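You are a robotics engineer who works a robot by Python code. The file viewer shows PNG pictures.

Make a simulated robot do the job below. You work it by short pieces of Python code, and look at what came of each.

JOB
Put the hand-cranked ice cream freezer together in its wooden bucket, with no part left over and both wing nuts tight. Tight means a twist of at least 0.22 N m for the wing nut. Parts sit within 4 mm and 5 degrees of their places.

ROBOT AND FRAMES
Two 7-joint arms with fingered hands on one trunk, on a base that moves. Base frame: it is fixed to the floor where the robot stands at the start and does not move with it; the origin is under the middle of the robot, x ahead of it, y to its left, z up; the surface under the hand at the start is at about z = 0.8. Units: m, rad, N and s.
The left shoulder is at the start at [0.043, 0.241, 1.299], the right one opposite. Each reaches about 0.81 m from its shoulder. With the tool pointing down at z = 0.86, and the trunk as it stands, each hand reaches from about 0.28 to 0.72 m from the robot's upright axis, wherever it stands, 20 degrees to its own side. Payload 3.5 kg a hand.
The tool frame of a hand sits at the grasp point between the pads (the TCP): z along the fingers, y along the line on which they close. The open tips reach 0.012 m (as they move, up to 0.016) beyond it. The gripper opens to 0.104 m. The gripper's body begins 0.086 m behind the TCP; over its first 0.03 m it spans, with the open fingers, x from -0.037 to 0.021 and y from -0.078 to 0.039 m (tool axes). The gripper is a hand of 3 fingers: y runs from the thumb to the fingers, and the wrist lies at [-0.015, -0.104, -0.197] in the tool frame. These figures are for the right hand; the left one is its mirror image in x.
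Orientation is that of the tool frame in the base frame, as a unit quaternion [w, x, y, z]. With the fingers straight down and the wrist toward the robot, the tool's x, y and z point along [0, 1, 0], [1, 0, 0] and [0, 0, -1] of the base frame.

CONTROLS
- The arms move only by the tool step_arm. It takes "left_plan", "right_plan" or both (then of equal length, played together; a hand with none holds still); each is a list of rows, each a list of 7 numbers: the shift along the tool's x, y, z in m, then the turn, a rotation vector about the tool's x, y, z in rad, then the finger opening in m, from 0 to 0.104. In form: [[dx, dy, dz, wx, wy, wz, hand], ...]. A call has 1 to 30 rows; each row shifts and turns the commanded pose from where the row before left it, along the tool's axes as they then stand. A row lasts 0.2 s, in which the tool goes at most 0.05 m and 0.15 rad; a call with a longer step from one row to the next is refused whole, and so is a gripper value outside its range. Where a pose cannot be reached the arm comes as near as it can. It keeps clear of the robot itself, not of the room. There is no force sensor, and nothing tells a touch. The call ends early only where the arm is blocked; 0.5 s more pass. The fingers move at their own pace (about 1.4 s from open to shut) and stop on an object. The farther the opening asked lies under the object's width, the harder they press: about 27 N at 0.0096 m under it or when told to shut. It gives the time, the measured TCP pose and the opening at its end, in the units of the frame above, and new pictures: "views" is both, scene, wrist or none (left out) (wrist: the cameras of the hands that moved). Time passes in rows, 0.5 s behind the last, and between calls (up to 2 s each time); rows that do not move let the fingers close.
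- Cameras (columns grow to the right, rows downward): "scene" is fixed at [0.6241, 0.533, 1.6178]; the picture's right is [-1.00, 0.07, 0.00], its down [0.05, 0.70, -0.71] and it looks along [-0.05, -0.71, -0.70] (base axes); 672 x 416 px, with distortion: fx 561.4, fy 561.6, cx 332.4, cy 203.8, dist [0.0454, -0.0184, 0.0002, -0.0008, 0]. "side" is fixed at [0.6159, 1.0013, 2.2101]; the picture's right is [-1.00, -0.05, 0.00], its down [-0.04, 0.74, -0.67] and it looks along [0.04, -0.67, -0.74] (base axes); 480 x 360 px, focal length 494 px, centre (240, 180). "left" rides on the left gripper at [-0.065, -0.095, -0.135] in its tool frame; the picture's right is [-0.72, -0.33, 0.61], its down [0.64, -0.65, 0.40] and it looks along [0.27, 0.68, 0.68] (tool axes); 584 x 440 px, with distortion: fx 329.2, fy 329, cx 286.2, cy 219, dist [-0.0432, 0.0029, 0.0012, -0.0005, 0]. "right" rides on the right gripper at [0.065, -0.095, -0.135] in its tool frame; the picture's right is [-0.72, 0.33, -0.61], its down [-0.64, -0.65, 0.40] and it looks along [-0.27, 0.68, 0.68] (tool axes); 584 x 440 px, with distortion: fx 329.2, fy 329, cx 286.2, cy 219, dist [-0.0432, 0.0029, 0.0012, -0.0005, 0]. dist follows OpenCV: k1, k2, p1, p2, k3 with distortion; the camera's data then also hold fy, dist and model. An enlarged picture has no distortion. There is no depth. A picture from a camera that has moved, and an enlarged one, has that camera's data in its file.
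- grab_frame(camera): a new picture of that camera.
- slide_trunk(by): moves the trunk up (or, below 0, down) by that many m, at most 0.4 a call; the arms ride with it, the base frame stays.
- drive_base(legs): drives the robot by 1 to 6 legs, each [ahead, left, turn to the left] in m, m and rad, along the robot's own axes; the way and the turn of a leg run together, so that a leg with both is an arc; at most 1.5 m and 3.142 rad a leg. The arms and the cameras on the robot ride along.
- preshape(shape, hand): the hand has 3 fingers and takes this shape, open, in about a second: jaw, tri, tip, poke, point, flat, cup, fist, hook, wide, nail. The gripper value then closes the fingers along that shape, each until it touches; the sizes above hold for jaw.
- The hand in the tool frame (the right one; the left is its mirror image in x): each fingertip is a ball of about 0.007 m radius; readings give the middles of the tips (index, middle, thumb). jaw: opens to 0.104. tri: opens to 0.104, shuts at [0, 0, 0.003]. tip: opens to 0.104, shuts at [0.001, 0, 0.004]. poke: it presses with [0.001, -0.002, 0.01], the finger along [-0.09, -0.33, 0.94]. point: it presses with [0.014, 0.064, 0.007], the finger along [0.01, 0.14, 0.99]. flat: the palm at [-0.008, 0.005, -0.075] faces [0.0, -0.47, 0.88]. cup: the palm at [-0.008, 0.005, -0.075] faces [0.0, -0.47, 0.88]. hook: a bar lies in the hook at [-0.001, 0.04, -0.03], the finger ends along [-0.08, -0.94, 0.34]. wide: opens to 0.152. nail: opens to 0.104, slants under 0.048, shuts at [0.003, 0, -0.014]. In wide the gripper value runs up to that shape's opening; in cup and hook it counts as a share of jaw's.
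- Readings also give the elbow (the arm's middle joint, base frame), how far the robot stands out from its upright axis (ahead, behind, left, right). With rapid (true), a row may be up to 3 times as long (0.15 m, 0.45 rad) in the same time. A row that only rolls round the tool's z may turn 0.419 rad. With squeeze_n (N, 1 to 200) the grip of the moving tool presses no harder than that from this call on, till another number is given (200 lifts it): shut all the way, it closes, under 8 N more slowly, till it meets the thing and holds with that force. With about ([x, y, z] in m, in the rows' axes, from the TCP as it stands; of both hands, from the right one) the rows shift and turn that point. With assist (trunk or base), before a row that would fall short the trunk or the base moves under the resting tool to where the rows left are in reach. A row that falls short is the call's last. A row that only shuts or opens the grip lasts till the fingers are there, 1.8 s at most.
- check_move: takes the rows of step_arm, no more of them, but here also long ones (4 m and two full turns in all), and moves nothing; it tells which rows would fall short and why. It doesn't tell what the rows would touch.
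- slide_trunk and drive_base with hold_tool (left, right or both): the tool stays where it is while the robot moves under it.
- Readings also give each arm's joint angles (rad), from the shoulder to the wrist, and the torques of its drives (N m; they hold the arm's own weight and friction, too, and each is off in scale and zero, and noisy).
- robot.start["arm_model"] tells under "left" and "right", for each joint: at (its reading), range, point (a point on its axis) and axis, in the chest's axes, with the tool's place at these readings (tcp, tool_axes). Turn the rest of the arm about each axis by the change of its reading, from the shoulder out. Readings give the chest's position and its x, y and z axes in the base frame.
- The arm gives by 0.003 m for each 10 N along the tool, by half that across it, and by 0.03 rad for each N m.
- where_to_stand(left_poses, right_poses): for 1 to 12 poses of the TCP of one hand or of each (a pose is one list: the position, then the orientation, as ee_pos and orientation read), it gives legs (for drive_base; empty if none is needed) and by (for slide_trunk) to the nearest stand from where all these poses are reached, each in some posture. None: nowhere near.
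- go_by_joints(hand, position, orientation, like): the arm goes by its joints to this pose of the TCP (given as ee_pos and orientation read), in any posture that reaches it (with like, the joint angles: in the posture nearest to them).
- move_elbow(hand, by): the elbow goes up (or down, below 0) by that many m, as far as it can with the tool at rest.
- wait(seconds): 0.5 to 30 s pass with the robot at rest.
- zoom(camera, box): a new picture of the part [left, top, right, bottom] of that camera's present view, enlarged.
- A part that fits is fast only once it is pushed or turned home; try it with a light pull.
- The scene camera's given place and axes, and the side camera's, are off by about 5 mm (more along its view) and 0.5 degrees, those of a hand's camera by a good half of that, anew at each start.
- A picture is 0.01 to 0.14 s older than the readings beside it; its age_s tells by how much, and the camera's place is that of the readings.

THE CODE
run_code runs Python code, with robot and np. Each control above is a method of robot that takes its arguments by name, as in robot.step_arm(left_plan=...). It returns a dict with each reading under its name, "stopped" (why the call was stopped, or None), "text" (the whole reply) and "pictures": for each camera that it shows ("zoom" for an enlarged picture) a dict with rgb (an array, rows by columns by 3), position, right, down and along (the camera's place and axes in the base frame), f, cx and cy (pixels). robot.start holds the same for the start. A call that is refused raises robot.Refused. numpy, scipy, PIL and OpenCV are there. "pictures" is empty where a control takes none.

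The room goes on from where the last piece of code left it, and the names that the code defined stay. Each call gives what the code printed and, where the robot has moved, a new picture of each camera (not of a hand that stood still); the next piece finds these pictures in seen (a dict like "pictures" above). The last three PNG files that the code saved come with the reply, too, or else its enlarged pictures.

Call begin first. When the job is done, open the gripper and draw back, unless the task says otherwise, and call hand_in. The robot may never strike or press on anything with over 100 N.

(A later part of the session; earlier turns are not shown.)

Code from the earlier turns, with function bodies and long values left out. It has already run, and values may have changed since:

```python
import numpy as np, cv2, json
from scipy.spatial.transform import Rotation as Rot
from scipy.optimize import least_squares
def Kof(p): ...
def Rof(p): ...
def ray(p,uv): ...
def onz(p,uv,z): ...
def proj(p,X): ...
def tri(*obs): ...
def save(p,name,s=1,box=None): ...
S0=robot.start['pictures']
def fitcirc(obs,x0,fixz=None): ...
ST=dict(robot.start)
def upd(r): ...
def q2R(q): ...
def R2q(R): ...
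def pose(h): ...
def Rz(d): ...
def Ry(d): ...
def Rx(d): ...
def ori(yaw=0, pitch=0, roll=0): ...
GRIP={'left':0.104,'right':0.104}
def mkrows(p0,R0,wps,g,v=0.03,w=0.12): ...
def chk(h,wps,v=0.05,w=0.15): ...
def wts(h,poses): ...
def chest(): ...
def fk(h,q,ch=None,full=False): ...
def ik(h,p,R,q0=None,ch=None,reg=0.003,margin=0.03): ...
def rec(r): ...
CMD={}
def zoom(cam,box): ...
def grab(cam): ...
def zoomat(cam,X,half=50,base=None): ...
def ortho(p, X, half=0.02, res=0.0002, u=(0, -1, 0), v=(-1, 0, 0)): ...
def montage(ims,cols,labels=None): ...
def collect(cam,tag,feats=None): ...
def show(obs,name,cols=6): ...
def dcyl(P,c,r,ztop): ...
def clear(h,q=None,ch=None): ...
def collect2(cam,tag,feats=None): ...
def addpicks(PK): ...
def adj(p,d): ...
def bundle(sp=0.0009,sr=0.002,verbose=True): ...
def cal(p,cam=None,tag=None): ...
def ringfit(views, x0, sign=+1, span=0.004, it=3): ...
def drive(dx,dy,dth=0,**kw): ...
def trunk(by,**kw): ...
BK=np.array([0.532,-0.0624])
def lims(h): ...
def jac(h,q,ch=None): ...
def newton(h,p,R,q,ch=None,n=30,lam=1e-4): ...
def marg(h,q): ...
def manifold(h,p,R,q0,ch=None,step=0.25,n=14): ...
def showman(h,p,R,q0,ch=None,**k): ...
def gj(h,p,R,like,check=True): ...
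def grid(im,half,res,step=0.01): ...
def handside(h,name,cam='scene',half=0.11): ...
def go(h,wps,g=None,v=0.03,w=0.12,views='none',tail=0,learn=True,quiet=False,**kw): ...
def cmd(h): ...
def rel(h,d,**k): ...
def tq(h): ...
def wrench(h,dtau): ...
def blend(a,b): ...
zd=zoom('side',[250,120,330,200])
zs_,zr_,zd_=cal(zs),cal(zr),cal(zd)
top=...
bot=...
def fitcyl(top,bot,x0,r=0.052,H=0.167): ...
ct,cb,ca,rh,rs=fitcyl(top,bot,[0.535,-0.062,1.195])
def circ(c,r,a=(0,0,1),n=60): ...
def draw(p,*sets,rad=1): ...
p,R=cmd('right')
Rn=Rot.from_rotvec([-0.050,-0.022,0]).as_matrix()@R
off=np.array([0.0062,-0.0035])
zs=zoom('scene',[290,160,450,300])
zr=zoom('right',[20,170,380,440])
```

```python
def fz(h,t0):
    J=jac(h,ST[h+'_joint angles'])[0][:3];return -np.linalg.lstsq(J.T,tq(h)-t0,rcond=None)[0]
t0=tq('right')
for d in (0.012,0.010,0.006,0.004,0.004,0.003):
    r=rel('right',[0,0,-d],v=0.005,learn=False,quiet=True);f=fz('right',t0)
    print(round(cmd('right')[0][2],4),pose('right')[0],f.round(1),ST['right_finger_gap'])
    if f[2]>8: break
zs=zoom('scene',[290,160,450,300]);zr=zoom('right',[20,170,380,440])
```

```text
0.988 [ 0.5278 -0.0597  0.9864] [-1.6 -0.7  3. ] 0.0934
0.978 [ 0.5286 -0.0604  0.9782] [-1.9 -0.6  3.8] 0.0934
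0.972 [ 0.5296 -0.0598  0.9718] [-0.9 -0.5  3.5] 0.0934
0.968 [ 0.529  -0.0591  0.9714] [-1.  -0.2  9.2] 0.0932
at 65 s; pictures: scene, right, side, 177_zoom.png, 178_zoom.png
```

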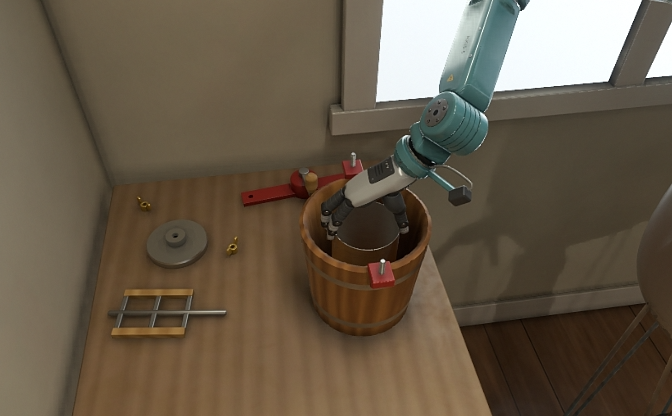

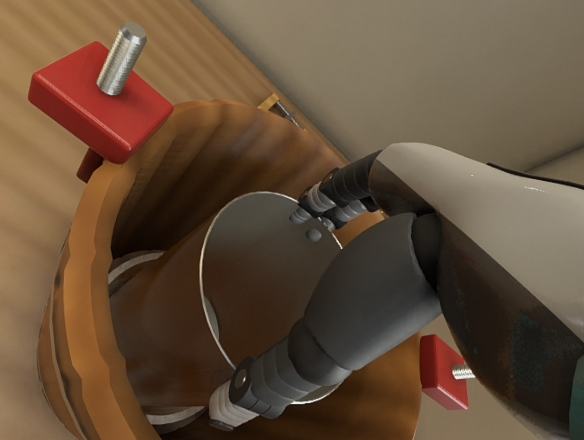

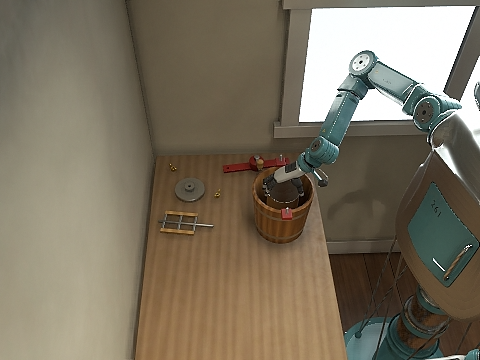

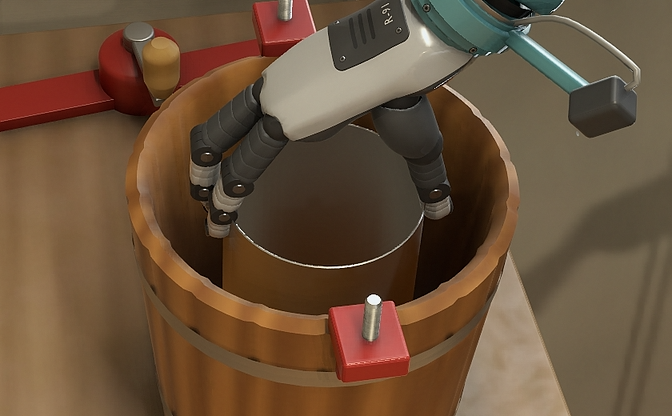

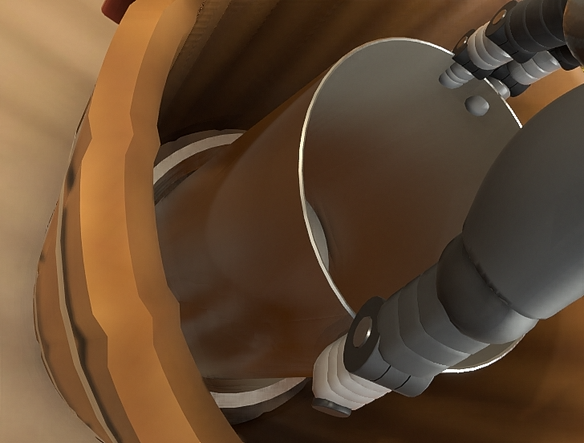

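```python
r=go('right',[],g=0.124,tail=3,learn=False);print(ST['right_fingertips'])
r=rel('right',[0,0,0.06],v=0.015,learn=False)
CMD['right']=None
r=go('right',[([0.60,-0.13,1.10],ori(0,-12))],views='both');print(clear('right'))
vb=r['pictures']['right']
zs=zoom('scene',[290,160,450,300]);zd=zoom('side',[245,160,325,240]);zr=zoomat('right',[*BK,0.9],110)
print(ringfit([cal(zs),cal(zd),cal(zr)],[*BK,0.984,0.0515],span=0.005))
```

```text
right at [ 0.5283 -0.0592  0.967 ] err mm [ 2.5 -0.3 -1. ] deg [0.03 0.21 0.16] gap 0.1256 q [ 0.44  1.44 -1.16  2.07  0.22 -0.9   1.58]
[[0.006, 0.0692, -0.0038], [-0.0115, 0.0699, -0.002], [-0.0002, -0.0691, -0.003]]
right at [ 0.5258 -0.0619  1.0272] err mm [ 0.  -3.  -0.8] deg [0.03 0.21 0.16] gap 0.1256 q [ 0.49  1.58 -1.09  2.22  0.39 -0.94  1.51]
right at [ 0.6006 -0.1277  1.1013] err mm [0.6 2.3 1.3] deg [0.02 0.34 0.16] gap 0.1256 q [ 0.68  1.55 -0.84  1.77  1.25 -1.03  0.66]
{'bucket': (0.137, 'hand'), 'wallR': (0.127, 'elbow'), 'wallB': (0.357, 'hand'), 'table': (0.358, 'hand')}
(array([ 0.5298, -0.0641,  0.9803,  0.0524]), [71, 71, 46], np.float64(0.00018669741904946482))
at 69 s; pictures: scene, right, side, 183_zoom.png, 184_zoom.png, 186_zoom.png
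```

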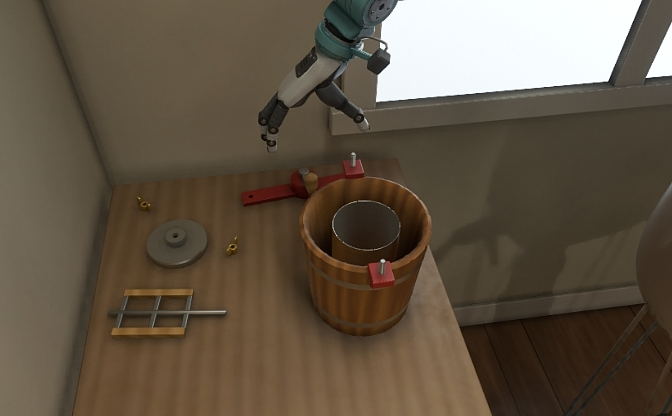

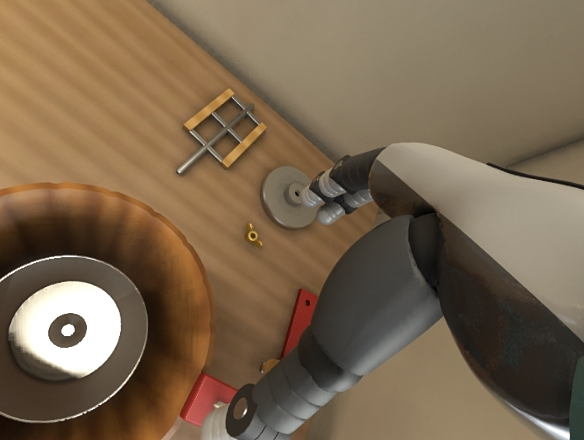

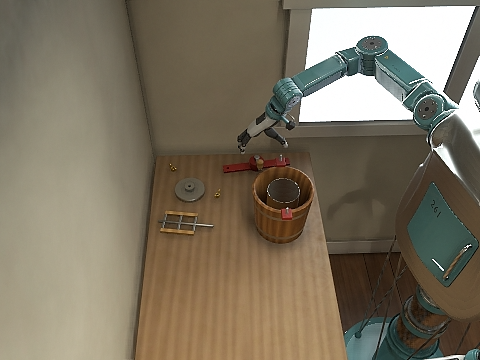

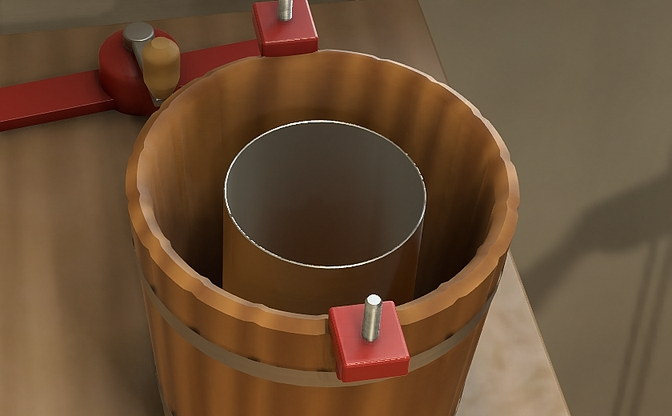

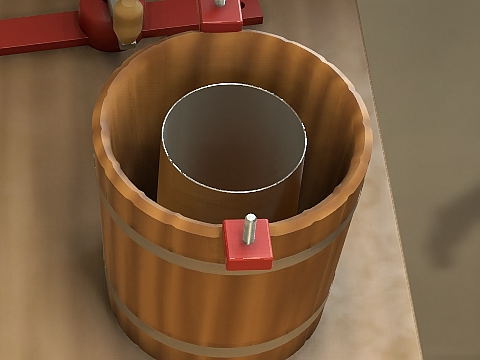

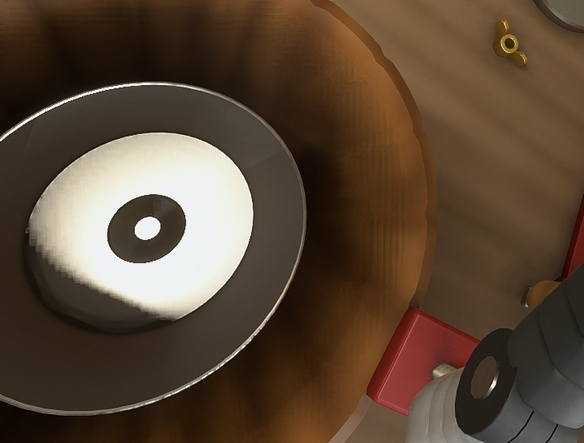

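```python
CANB=np.array([0.5298,-0.0641])
def ony(p,uv,y):
    o,v=ray(p,uv);return o+v*(y-o[1])/v[1]
scn=cal(S0['scene'],'scene');sdn=cal(S0['side'],'side')
# outline seen at base (0.1245,0.12,20deg), chest z 1.30
for uv in [(582,125),(555,185),(537,265),(548,295),(575,345),(600,370),(495,412)]: print(uv,[ony(scn,uv,y).round(3) for y in(0.0,0.1)])
for uv in [(381,150),(363,215),(366,250),(385,280)]: print('side',uv,[ony(sdn,uv,y).round(3) for y in(0.0,0.1)])
zd1=cal(zoomat('scene',[0.87,-0.04,0.806],50));zd2=cal(zoomat('right',[0.87,-0.04,0.806],55))
ims=[grid(ortho(p,[0.87,-0.04,0.807],0.12,0.0004),0.12,0.0004) for p in(zd1,zd2)]
save(montage(ims,2),'m.png')
```

```text
(582, 125) [array([0.287, 0.   , 1.208]), array([0.35 , 0.1  , 1.286])]
(555, 185) [array([0.291, 0.   , 1.11 ]), array([0.353, 0.1  , 1.206])]
(537, 265) [array([0.27 , 0.   , 0.941]), array([0.337, 0.1  , 1.069])]
(548, 295) [array([0.231, 0.   , 0.861]), array([0.305, 0.1  , 1.004])]
(575, 345) [array([0.136, 0.   , 0.699]), array([0.228, 0.1  , 0.873])]
(600, 370) [array([0.056, 0.   , 0.601]), array([0.162, 0.1  , 0.793])]
(495, 412) [array([0.231, 0.   , 0.437]), array([0.304, 0.1  , 0.66 ])]
side (381, 150) [array([0.276, 0.   , 1.243]), array([0.309, 0.1  , 1.339])]
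side (363, 215) [array([0.272, 0.   , 0.949]), array([0.306, 0.1  , 1.075])]
side (366, 250) [array([0.225, 0.   , 0.752]), array([0.264, 0.1  , 0.897])]
side (385, 280) [array([0.117, 0.   , 0.558]), array([0.166, 0.1  , 0.723])]
at 69 s; pictures: m.png
```

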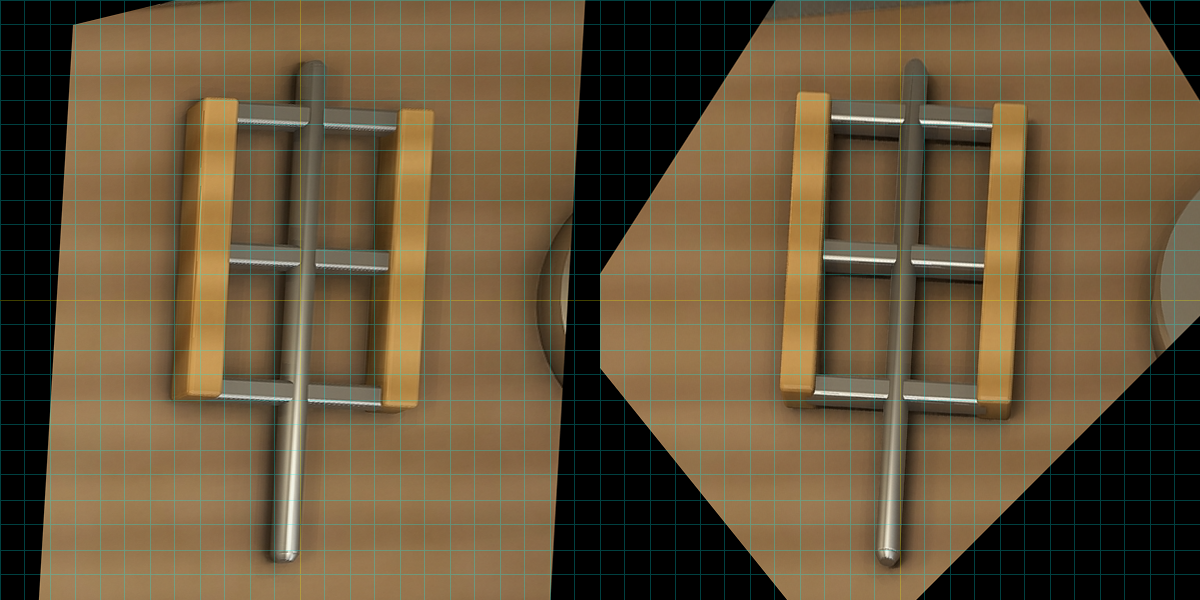

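```python
r=rec(robot.preshape(shape='jaw',hand='right'));GRIP['right']=0.104
drive(0,0,15)
x,y,th=ST['robot x, y, heading']
drive(0.155-x,0.11-y)
trunk(-0.12)
DT=np.array([0.7656,-0.0345]);DD=np.array([np.cos(np.radians(-3.2)),np.sin(np.radians(-3.2))])
GP=DT+DD*0.016
print(chk('right',[([*GP,0.95],ori(86.8)),([*GP,0.808],ori(86.8)),([0.80,-0.04,1.02],ori(86.8))]))
showman('right',[*GP,0.808],ori(86.8),[1.2,0.7,-0.9,1.0,1.5,-1.0,-0.5],step=0.35,n=8)
print(ST['right_joint angles'],clear('right'))
```

```text
base [0.0471, 0.2191, 0.607] R [0.6707, 0.0245, 1.1017] L [0.1582, 0.6749, 1.1992] {'bucket': (0.172, 'hand'), 'wallR': (0.196, 'elbow'), 'wallB': (0.272, 'hand'), 'table': (0.359, 'hand')}
base [0.1535, 0.1141, 0.606] R [0.7775, -0.0845, 1.1018] L [0.2652, 0.567, 1.1992] {'bucket': (0.207, 'hand'), 'wallR': (0.08, 'elbow'), 'wallB': (0.177, 'hand'), 'table': (0.358, 'hand')}
chest [0.1816, 0.1316, 1.2618] [0.8179, 0.5689, -0.0866] [-0.355, 0.399] R [0.777, -0.0842, 0.9821] L [0.2672, 0.5709, 1.0728] [0.473, 0.24, 0.609, 0.602]
every row is in reach
right fingertips at the last pose, as now bent (base frame): [[0.797, 0.019, 1.016], [0.814, 0.019, 1.015], [0.797, -0.1, 1.018]]
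[ 0.62  0.28  0.95  1.07  0.35 -1.77 -1.79] (0.24, 6) elb [ 0.53 -0.05  1.02] wall 0.231 bucket (-0.048, 'elbow')
[ 0.52  0.36  0.77  1.07  0.58 -1.71 -1.68] (0.29, 6) elb [ 0.52 -0.08  1.02] wall 0.231 bucket (-0.053, 'elbow')
[ 0.44  0.46  0.58  1.07  0.8  -1.63 -1.57] (0.38, 6) elb [ 0.51 -0.11  1.02] wall 0.231 bucket (-0.052, 'elbow')
[ 0.37  0.57  0.39  1.07  1.02 -1.52 -1.49] (0.49, 6) elb [ 0.51 -0.14  1.03] wall 0.231 bucket (-0.051, 'elbow')
[ 0.33  0.69  0.19  1.07  1.24 -1.4  -1.43] (0.61, 6) elb [ 0.52 -0.17  1.04] wall 0.207 bucket (-0.062, 'elbow')
[ 0.32  0.81 -0.03  1.07  1.45 -1.27 -1.4 ] (0.74, 6) elb [ 0.52 -0.19  1.06] wall 0.184 bucket (-0.044, 'elbow')
[ 0.34  0.93 -0.25  1.07  1.65 -1.14 -1.4 ] (0.86, 6) elb [ 0.53 -0.21  1.09] wall 0.168 bucket (-0.021, 'elbow')
[ 0.41  1.02 -0.49  1.07  1.84 -1.03 -1.42] (0.97, 6) elb [ 0.54 -0.22  1.11] wall 0.158 bucket (0.002, 'elbow')
[ 0.51  1.1  -0.74  1.07  2.01 -0.94 -1.46] (0.85, 5) elb [ 0.55 -0.22  1.13] wall 0.153 bucket (0.022, 'elbow')
[ 0.65  1.15 -1.    1.07  2.18 -0.87 -1.51] (0.68, 5) elb [ 0.56 -0.22  1.14] wall 0.152 bucket (0.039, 'elbow')
[ 0.8   1.17 -1.26  1.07  2.34 -0.82 -1.57] (0.53, 5) elb [ 0.57 -0.22  1.16] wall 0.154 bucket (0.053, 'elbow')
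[ 0.96  1.19 -1.51  1.07  2.49 -0.77 -1.64] (0.37, 5) elb [ 0.58 -0.21  1.17] wall 0.157 bucket (0.06, 'cam')
[ 1.11  1.18 -1.77  1.07  2.65 -0.74 -1.72] (0.21, 5) elb [ 0.58 -0.21  1.18] wall 0.163 bucket (0.06, 'cam')
[ 1.26  1.16 -2.01  1.07  2.83 -0.71 -1.81] (0.04, 5) elb [ 0.59 -0.2   1.19] wall 0.169 bucket (0.06, 'cam')
[ 1.39  1.13 -2.25  1.07  3.02 -0.7  -1.92] (-0.15, 5) elb [ 0.6  -0.19  1.2 ] wall 0.178 bucket (0.06, 'cam')
[0.475, 1.662, -0.674, 1.845, 1.285, -0.927, 0.709] {'bucket': (0.122, 'hand'), 'wallR': (0.083, 'elbow'), 'wallB': (0.177, 'hand'), 'table': (0.239, 'hand')}
at 76 s; pictures: scene, right, left, side
```

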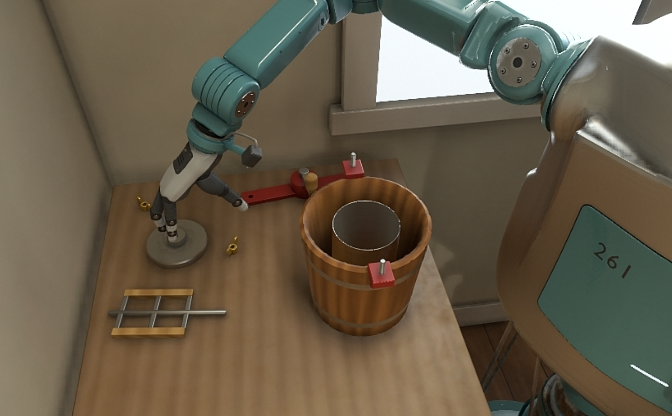

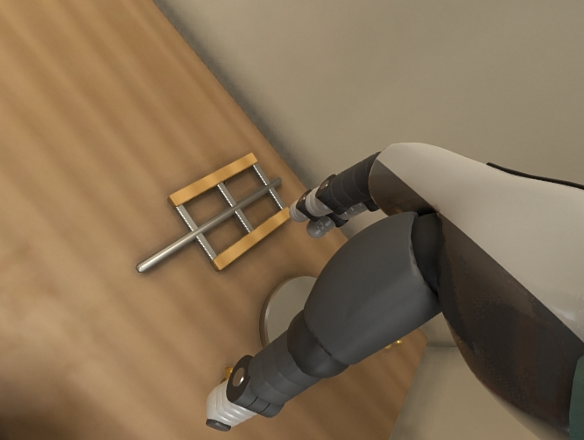

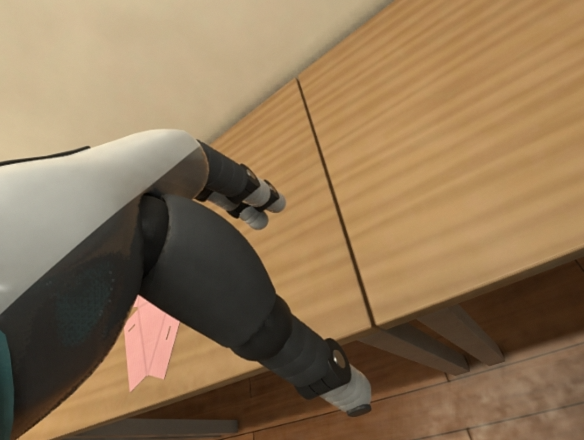

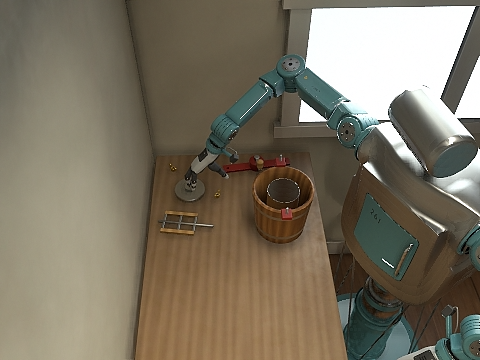

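```python
trunk(0.04)
TIPS={};ims=[]
for shp in('nail','tri','jaw','tip'):
    r=rec(robot.preshape(shape=shp,hand='right'))
    for g in(0.05,0.035,0.024,0.016,0.009,0.0):
        r=go('right',[],g=g,tail=1,learn=False,quiet=True,squeeze_n=10);TIPS[shp,g]=ST['right_fingertips'];print(shp,g,ST['right_finger_gap'],ST['right_fingertips'])
        if g==0.016:
            P,R=pose('right');C=P-R[:,2]*0.02;z=cal(zoomat('scene',C,42));ims.append(grid(ortho(z,C,0.05,0.00025,u=-R[:,1],v=R[:,2]),0.05,0.00025))
            ims.append(cv2.resize(zoomat('right',P,70)['rgb'],(527,400)))
save(montage(ims,2),'m.png')
```

```text
chest [0.1759, 0.1283, 1.2992] [0.8192, 0.5698, -0.0651] [-0.395, 0.359] R [0.777, -0.0848, 1.0211] L [0.2675, 0.5705, 1.1129] [0.473, 0.24, 0.61, 0.602]
nail 0.05 0.053 [[-0.0006, 0.0307, -0.0111], [-0.0096, -0.0033, -0.0478], [0.0006, -0.0321, -0.0114]]
nail 0.035 0.0381 [[0.0019, 0.0238, -0.0131], [-0.0096, -0.0033, -0.0478], [0.0001, -0.0284, -0.0141]]
nail 0.024 0.0243 [[0.0015, 0.0192, -0.0139], [-0.0091, -0.0033, -0.0468], [0.0017, -0.0204, -0.0148]]
nail 0.016 0.0177 [[0.0029, 0.0162, -0.0135], [-0.0091, -0.0033, -0.0468], [0.0028, -0.0165, -0.0152]]
nail 0.009 0.0096 [[0.0032, 0.0112, -0.0141], [-0.0088, -0.0044, -0.0485], [0.0033, -0.0119, -0.0163]]
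nail 0.0 0.0002 [[0.0042, 0.0046, -0.0133], [-0.0088, -0.0044, -0.0485], [0.0025, -0.0069, -0.0146]]
tri 0.05 0.0498 [[0.0083, 0.0317, 0.0039], [-0.0091, 0.0318, 0.0038], [0.0002, -0.0333, 0.003]]
tri 0.035 0.0348 [[0.0091, 0.0252, 0.004], [-0.0097, 0.0234, 0.0042], [0.0004, -0.026, 0.0023]]
tri 0.024 0.0245 [[0.008, 0.016, 0.0032], [-0.0088, 0.0181, 0.0032], [-0.0005, -0.0157, 0.0022]]
tri 0.016 0.0168 [[0.0079, 0.0133, 0.0025], [-0.0087, 0.0135, 0.0039], [0.0007, -0.0138, 0.0022]]
tri 0.009 0.0102 [[0.0094, 0.0118, 0.0038], [-0.0096, 0.0101, 0.0035], [-0.0005, -0.0103, 0.0018]]
tri 0.0 0.0 [[0.0084, 0.0035, 0.0041], [-0.0098, 0.0019, 0.0036], [0.0002, -0.0035, 0.0022]]
jaw 0.05 0.0505 [[0.0063, 0.0328, 0.004], [-0.0106, 0.0325, 0.0038], [-0.0001, -0.0331, 0.0028]]
jaw 0.035 0.0368 [[0.0062, 0.0246, 0.0039], [-0.0105, 0.025, 0.0043], [-0.0002, -0.0257, 0.0029]]
jaw 0.024 0.023 [[0.0056, 0.0166, 0.003], [-0.0102, 0.0168, 0.0029], [0.0, -0.0146, 0.0014]]
jaw 0.016 0.0161 [[0.0062, 0.0133, 0.0037], [-0.011, 0.0151, 0.0034], [0.0006, -0.0134, 0.0022]]
jaw 0.009 0.009 [[0.0055, 0.0127, 0.0044], [-0.0106, 0.013, 0.0034], [-0.0003, -0.0135, 0.0026]]
jaw 0.0 0.0001 [[0.0058, 0.0039, 0.0041], [-0.0108, 0.0027, 0.0024], [-0.0005, -0.0043, 0.002]]
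tip 0.05 0.0494 [[-0.0002, 0.0322, 0.004], [-0.0087, -0.0032, -0.0461], [0.0003, -0.0324, 0.0031]]
tip 0.035 0.0365 [[0.0003, 0.0248, 0.0037], [-0.0083, -0.0045, -0.0469], [0.0004, -0.0245, 0.0029]]
tip 0.024 0.0247 [[0.0012, 0.0178, 0.0031], [-0.0088, -0.0036, -0.0483], [0.0005, -0.0183, 0.0019]]
tip 0.016 0.0136 [[-0.0006, 0.015, 0.0045], [-0.0083, -0.0042, -0.0477], [-0.0002, -0.0159, 0.0033]]
tip 0.009 0.0107 [[0.0018, 0.0114, 0.0034], [-0.0091, -0.0038, -0.0473], [-0.0001, -0.012, 0.0032]]
tip 0.0 0.0001 [[0.0006, 0.0043, 0.0043], [-0.0089, -0.0032, -0.0483], [-0.0006, -0.0044, 0.0037]]
at 111 s; pictures: scene, right, left, side, m.png
```

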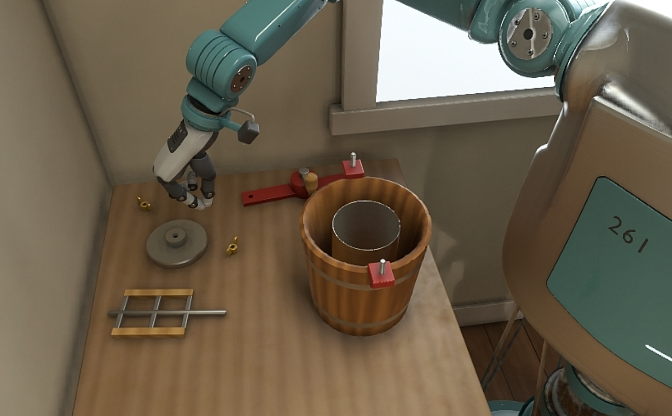

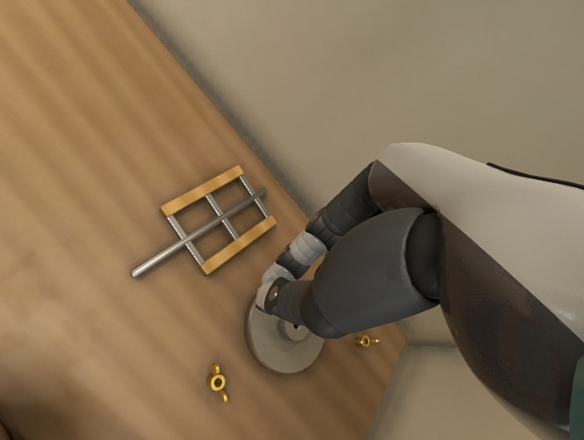

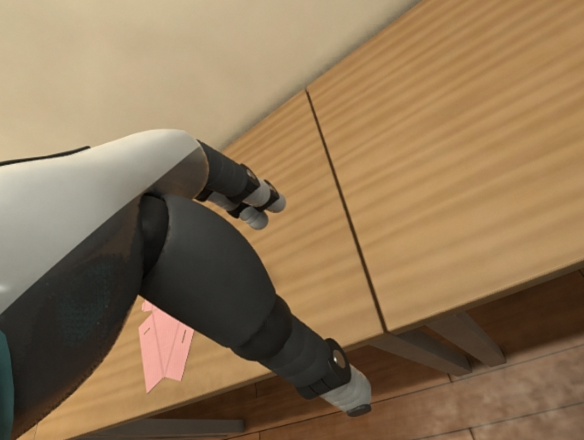

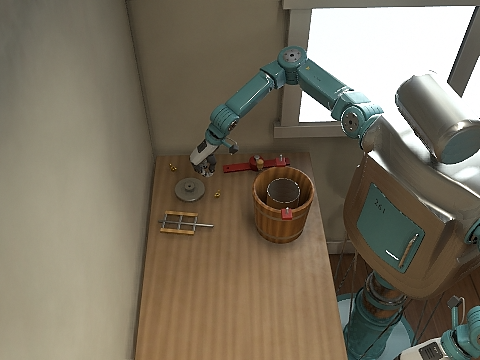

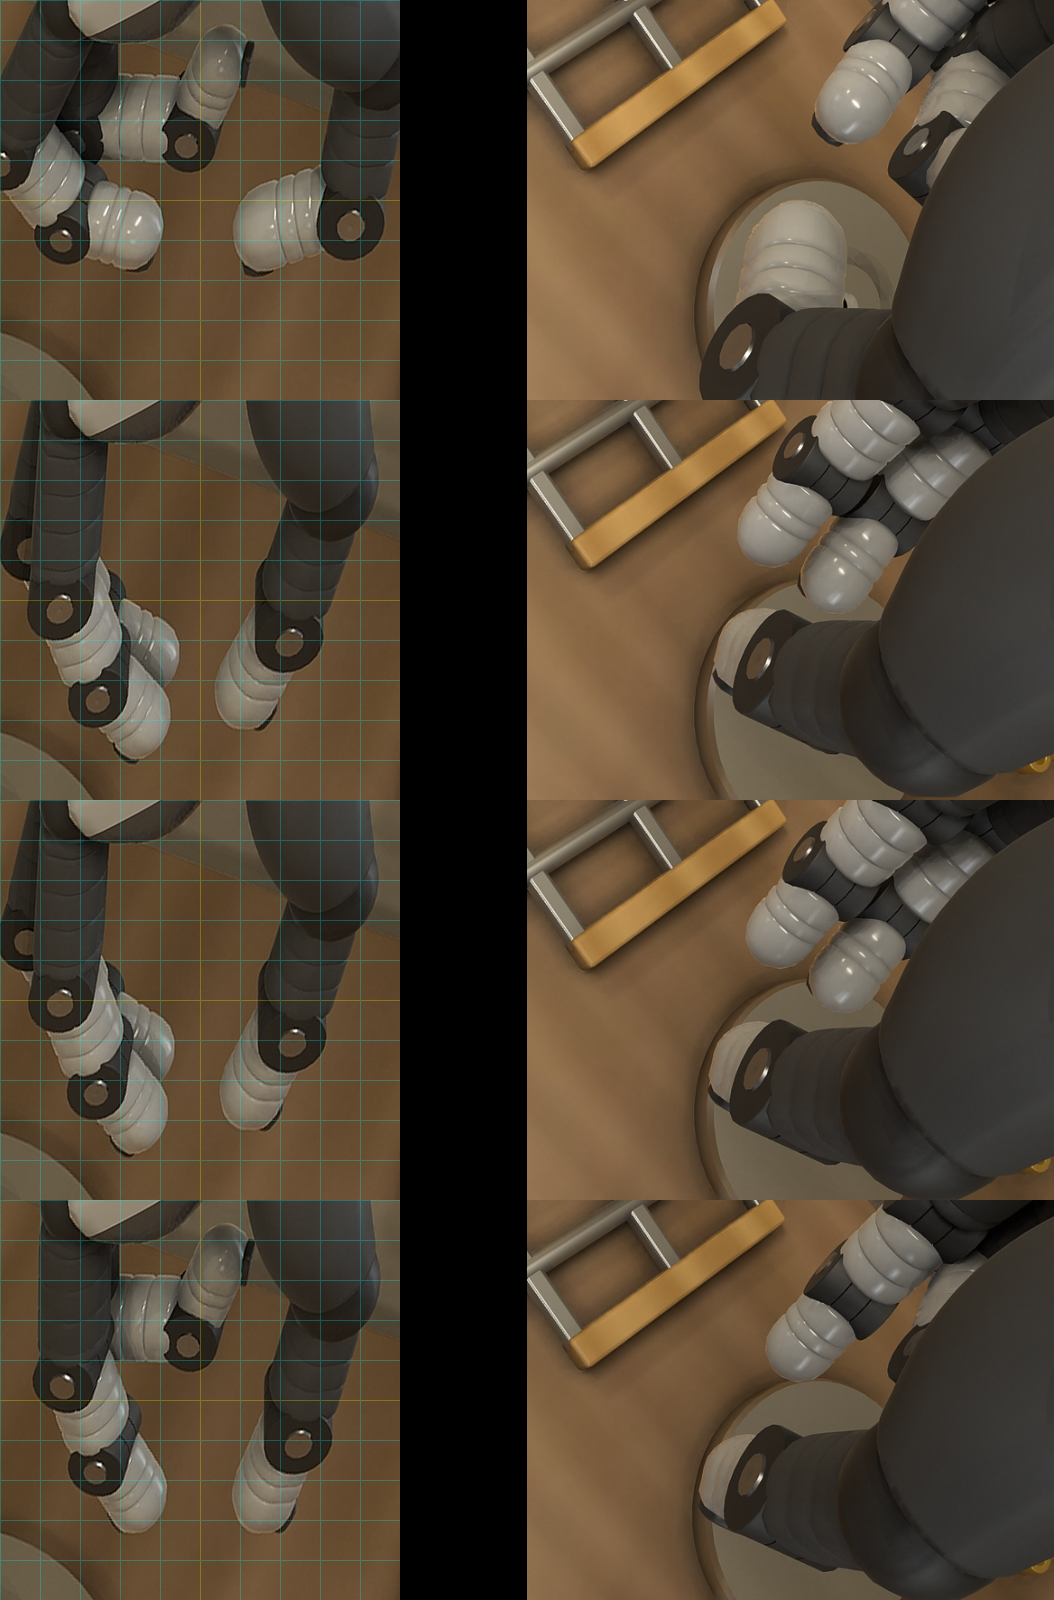

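```python
def elbow(h,by):
    r=rec(robot.move_elbow(hand=h,by=by));print(' elbow ->',ST[h+'_elbow'],np.round(ST[h+'_joint angles'],2));return r
def gog(h,p1,R1,seg=0.05,segr=20,minc=0.03,fix=True,**k):
    p0,R0=cmd(h);p1=np.array(p1,float);rv=Rot.from_matrix(R1@R0.T).as_rotvec()
    n=max(1,int(np.ceil(max(np.linalg.norm(p1-p0)/seg,np.degrees(np.linalg.norm(rv))/segr))))
    for i in range(1,n+1):
        r=go(h,[(p0+(p1-p0)*i/n,Rot.from_rotvec(rv*i/n).as_matrix()@R0)],quiet=i<n,**k)
        c=clear(h)
        if r.get('bad'): print('bad',c);return False
        if fix and c['bucket'][0]<minc+0.015 and c['bucket'][1] in('elbow','fore','upper'):
            elbow(h,0.04);c=clear(h)
        m=min(c['wallR'][0],c['wallB'][0],c['bucket'][0] if c['bucket'][1] in('elbow','fore','upper') else 1)
        if m<minc: print('too near',i,n,c,ST[h+'_joint angles']);return False
    print(clear(h),'elbow',ST[h+'_elbow']);return True
r=rec(robot.preshape(shape='tri',hand='right'))
r=go('right',[],g=0.028,tail=1,learn=False,quiet=True)
GP=DT+DD*0.022
ok=gog('right',[*GP,0.99],ori(86.8))
if ok: ok=gog('right',[*GP,0.845],ori(86.8),seg=0.04)
```

```text
right at [ 0.7878 -0.0362  0.9886] err mm [ 0.2 -0.5 -1.4] deg [-0.23  0.01 -0.01] gap 0.0292 q [ 0.5   1.29 -0.5   1.36  1.91 -1.15 -1.13]
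{'bucket': (0.121, 'elbow'), 'wallR': (0.117, 'elbow'), 'wallB': (0.148, 'wrist'), 'table': (0.245, 'hand')} elbow [0.5446, -0.2553, 1.224]
right at [ 0.7883 -0.0358  0.8488] err mm [ 0.7 -0.1  3.8] deg [-0.34  0.01 -0.12] gap 0.0292 q [ 0.48  1.   -0.56  0.99  1.85 -1.05 -1.44]
 elbow -> [0.5639, -0.21, 1.1836] [ 0.74  1.12 -1.14  0.98  2.26 -0.88 -1.56]
{'bucket': (0.066, 'cam'), 'wallR': (0.161, 'elbow'), 'wallB': (0.148, 'wrist'), 'table': (0.102, 'hand')} elbow [0.5639, -0.21, 1.1836]
at 123 s; pictures: scene, right, side
```

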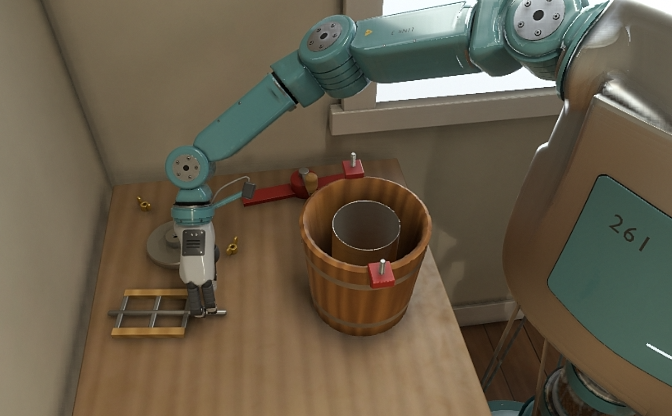

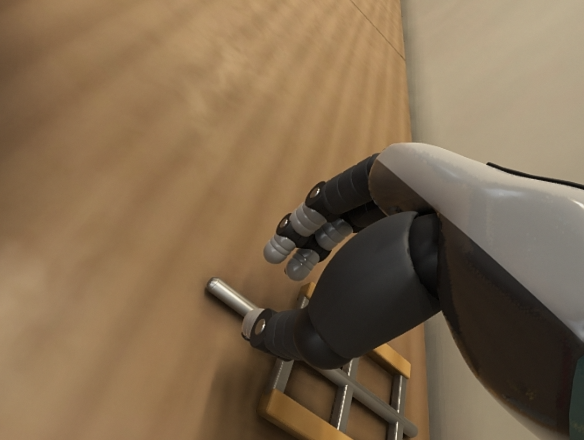

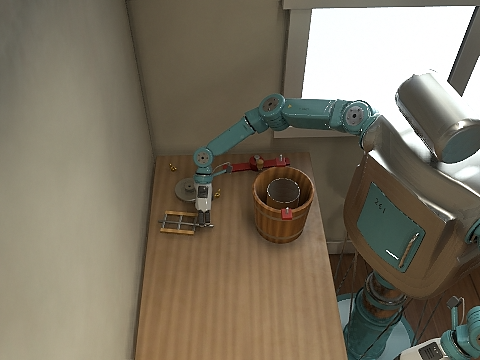

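```python
CMD['right']=None
r=go('right',[([*GP,0.822],ori(86.8))],v=0.008);print(clear('right'))
def tips(h):
    P,R=pose(h);return P+np.array(ST[h+'_fingertips'])@R.T
def ball(p,c,r=0.007): return circ(c,r,(c-p['position'])/np.linalg.norm(c-p['position']),24)
shaft=np.array([[*(DT+DD*s),0.807] for s in np.linspace(0,0.06,25)])
zr=cal(zoomat('right',[*GP,0.815],60));zs=cal(zoomat('scene',[*GP,0.82],35))
save(montage([draw(p,shaft,np.vstack([ball(p,c) for c in tips('right')])) for p in(zr,zs)],2),'v.png')
```

```text
right at [ 0.7859 -0.0364  0.8202] err mm [-1.7 -0.7 -1.8] deg [ 0.23  0.11 -0.12] gap 0.0292 q [ 0.71  1.04 -1.12  0.86  2.27 -0.9  -1.64]
{'bucket': (0.06, 'elbow'), 'wallR': (0.176, 'elbow'), 'wallB': (0.15, 'wrist'), 'table': (0.076, 'hand')}
at 124 s; pictures: scene, right, side, v.png
```

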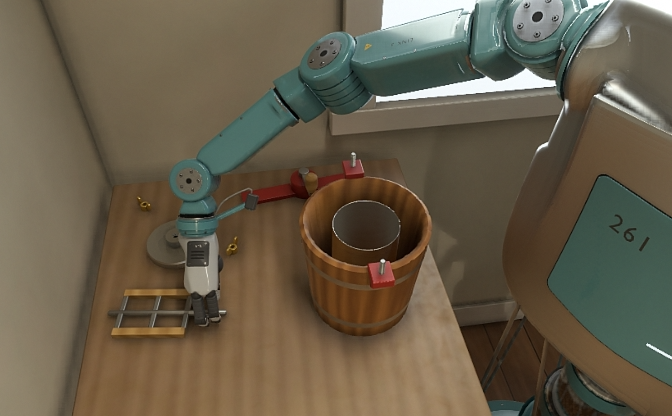

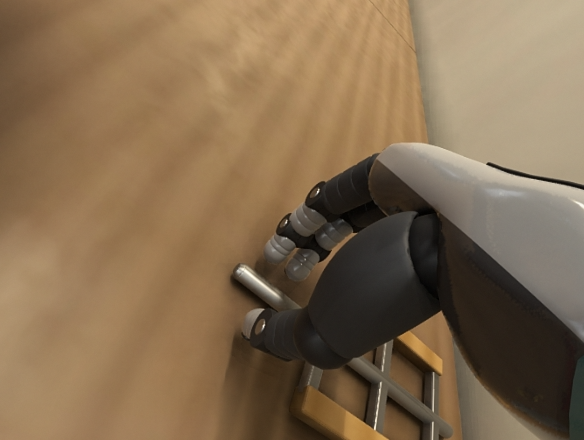

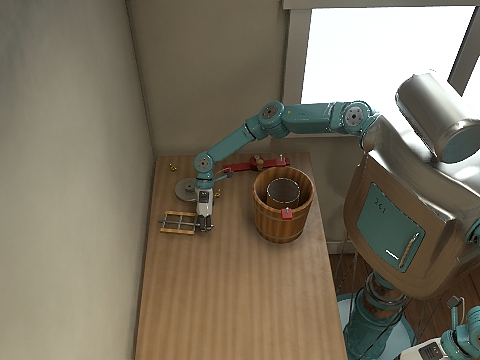

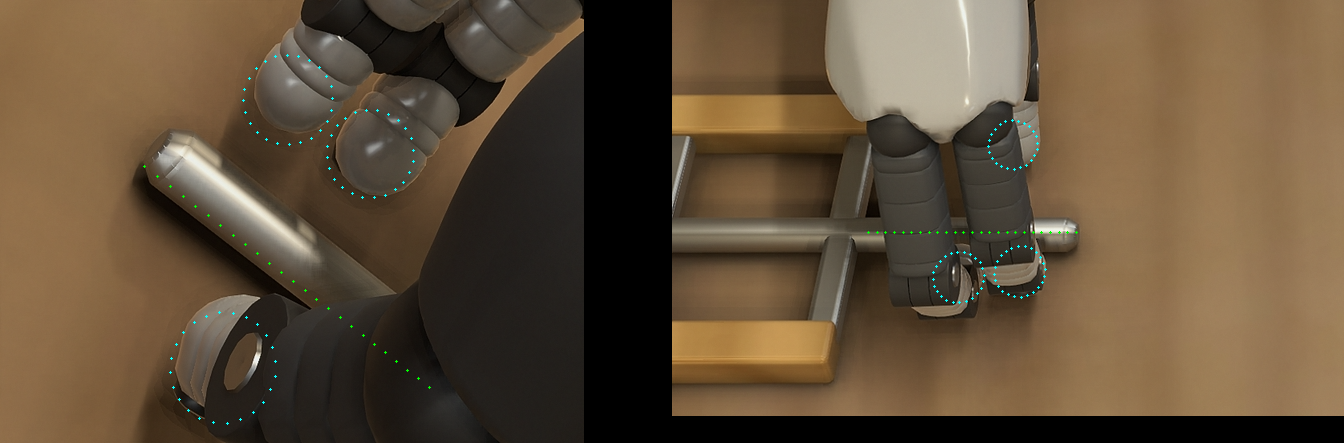

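```python
zr_d0=zr
def touch(h,steps,thr=4.0,d=(0,0,-1),pre=0.0):
    t0=tq(h);d=np.array(d,float);f=np.zeros(3)
    for s in steps:
        r=rel(h,d*s,v=0.004,learn=False,quiet=True);f=fz(h,t0)
        print(cmd(h)[0].round(4),pose(h)[0],f.round(1),ST[h+'_finger_gap'])
        if -f@d>thr or r.get('bad'): return True
    return False
touch('right',[0.004,0.002,0.002,0.002,0.002,0.002,0.002],3.0);print(ST['right_fingertips'],clear('right'))
zr=cal(zoomat('right',[*GP,0.815],60));zs=cal(zoomat('scene',[*GP,0.82],35))
save(montage([draw(p,shaft,np.vstack([ball(p,c) for c in tips('right')])) for p in(zr,zs)],2),'v.png')
```

```text
[ 0.7867 -0.0361  0.8171] [ 0.7857 -0.0352  0.8149] [-0.1 -0.   0.4] 0.0292
[ 0.7867 -0.0361  0.8151] [ 0.7861 -0.0363  0.8132] [-0.2 -0.2  0.8] 0.0292
[ 0.7867 -0.0361  0.8131] [ 0.7862 -0.0356  0.8124] [-0.6 -0.8  2.6] 0.0292
[ 0.7867 -0.0361  0.8111] [ 0.7861 -0.0349  0.8123] [0.4 0.  5. ] 0.0276
[[0.0088, 0.0205, 0.0037], [-0.0088, 0.0224, 0.0038], [-0.0001, -0.0214, 0.0029]] {'bucket': (0.053, 'elbow'), 'wallR': (0.183, 'elbow'), 'wallB': (0.151, 'wrist'), 'table': (0.067, 'hand')}
at 126 s; pictures: scene, right, side, v.png
```

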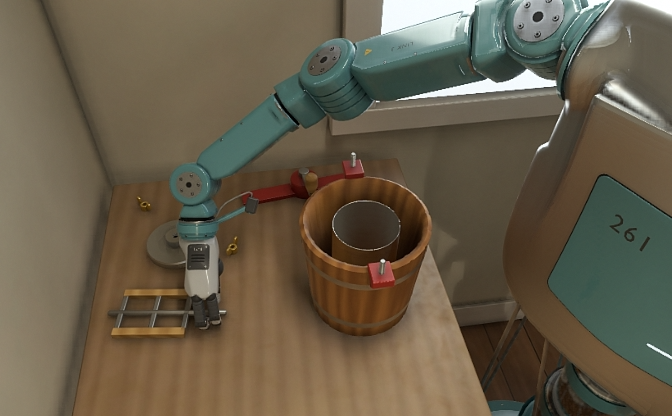

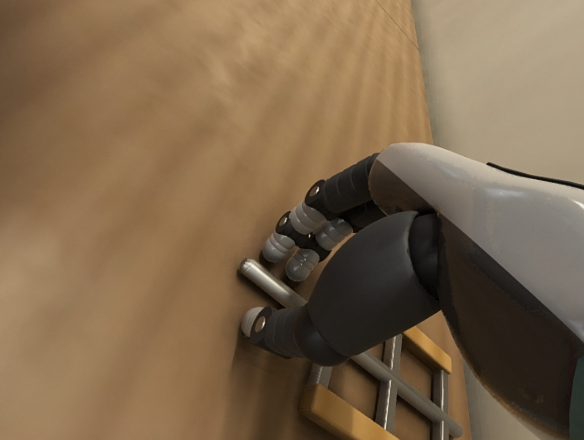

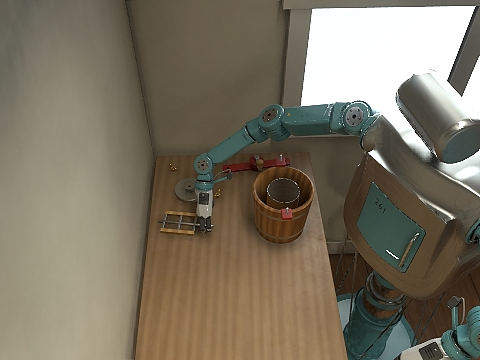

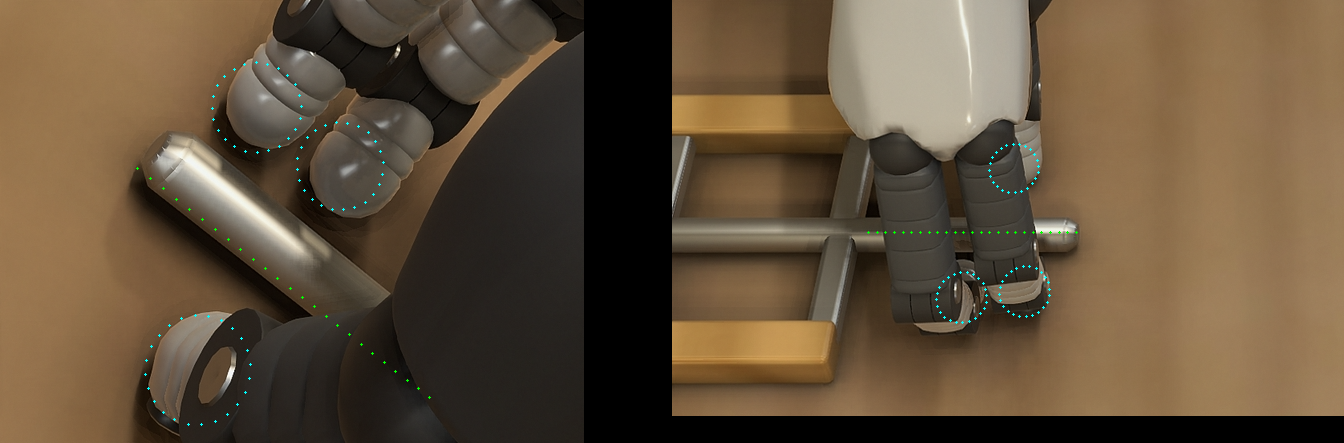

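```python
r=rel('right',[0,0,0.001],learn=False,quiet=True)
r=go('right',[],g=0.0,tail=4,learn=False,squeeze_n=8);print(ST['right_fingertips'])
z1=zoomat('right',[*GP,0.815],70)
r=rel('right',[0,0,0.024],v=0.006,learn=False);print(ST['right_fingertips'])
z2=zoomat('right',pose('right')[0],70);z3=zoomat('scene',[0.86,-0.04,0.83],55)
save(montage([z1['rgb'],z2['rgb'],z3['rgb']],2),'v.png')
```

```text
right at [ 0.7872 -0.0368  0.813 ] err mm [ 0.5 -0.7  0.9] deg [-0.23 -0.05 -0.06] gap 0.0025 q [ 0.71  1.01 -1.11  0.81  2.27 -0.91 -1.66]
[[0.0088, 0.0082, 0.005], [-0.0093, 0.0089, 0.004], [0.0001, -0.0104, 0.0031]]
right at [ 0.7851 -0.0351  0.8341] err mm [-1.6  1.  -2. ] deg [-0.23 -0.05  0.05] gap 0.0009 q [ 0.71  1.08 -1.11  0.94  2.24 -0.88 -1.58]
[[0.0084, 0.003, 0.0045], [-0.0085, 0.0043, 0.0019], [0.0001, -0.0034, 0.0007]]
at 130 s; pictures: scene, right, side, v.png
```

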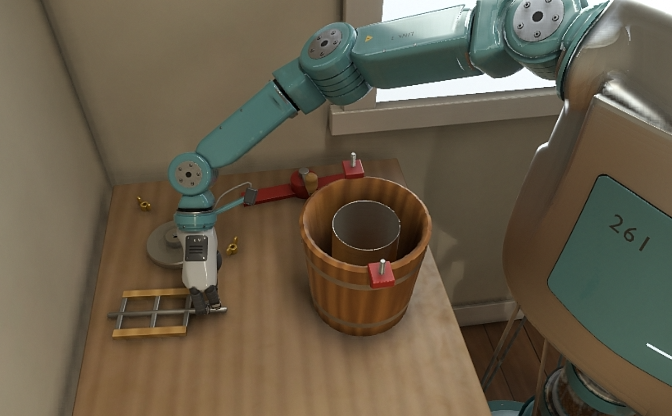

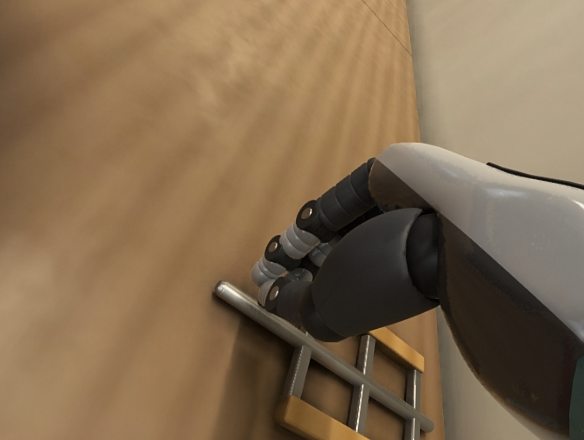

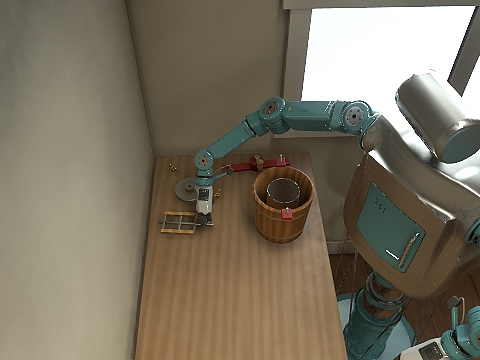

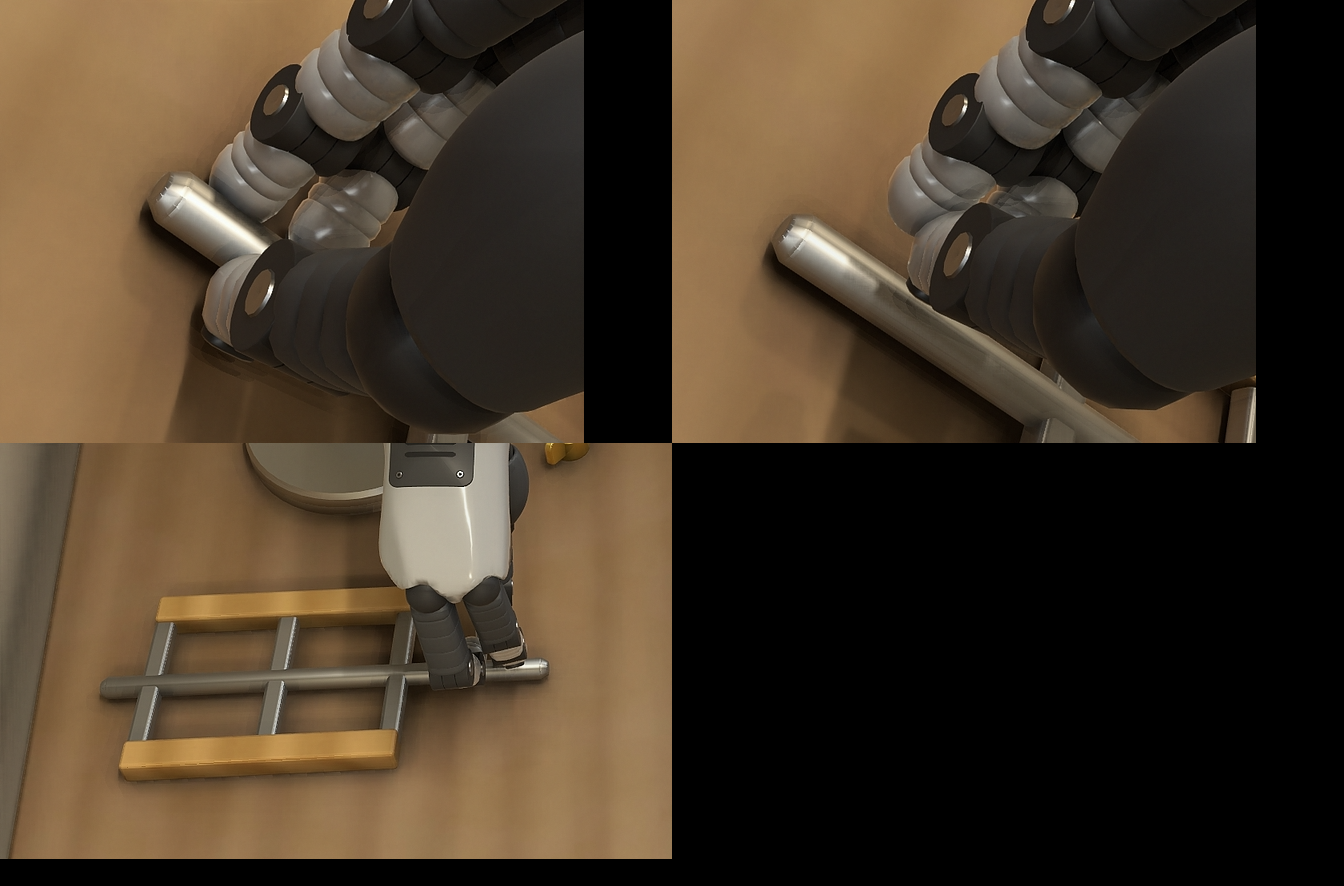

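```python
r=go('right',[],g=0.03,tail=1,learn=False,quiet=True)
ok=gog('right',[0.79,-0.04,0.96],ori(86.8),seg=0.05)
ok=gog('right',[0.74,-0.13,1.0],ori(55),seg=0.06)
zd1=cal(zoomat('scene',[0.87,-0.04,0.806],50));zd2=cal(zoomat('right',[0.87,-0.04,0.806],75))
ims=[grid(ortho(p,[0.87,-0.04,0.8125],0.12,0.0003),0.12,0.0003) for p in(zd1,zd2)]
save(montage(ims,2),'m.png')
```

```text
right at [ 0.7905 -0.0402  0.9589] err mm [ 0.5 -0.2 -1.1] deg [-0.23 -0.11  0.45] gap 0.0275 q [ 0.88  1.34 -1.11  1.29  2.15 -0.98 -1.3 ]
{'bucket': (0.113, 'cam'), 'wallR': (0.122, 'elbow'), 'wallB': (0.145, 'wrist'), 'table': (0.215, 'hand')} elbow [0.558, -0.2505, 1.2458]
right at [ 0.7412 -0.1297  1.0017] err mm [1.2 0.3 1.7] deg [0.14 0.07 0.09] gap 0.0275 q [ 0.79  1.83 -1.29  1.76  2.27 -0.48 -0.88]
{'bucket': (0.103, 'cam'), 'wallR': (0.06, 'elbow'), 'wallB': (0.23, 'hand'), 'table': (0.256, 'hand')} elbow [0.4751, -0.3224, 1.3468]
at 136 s; pictures: scene, right, side, m.png
```

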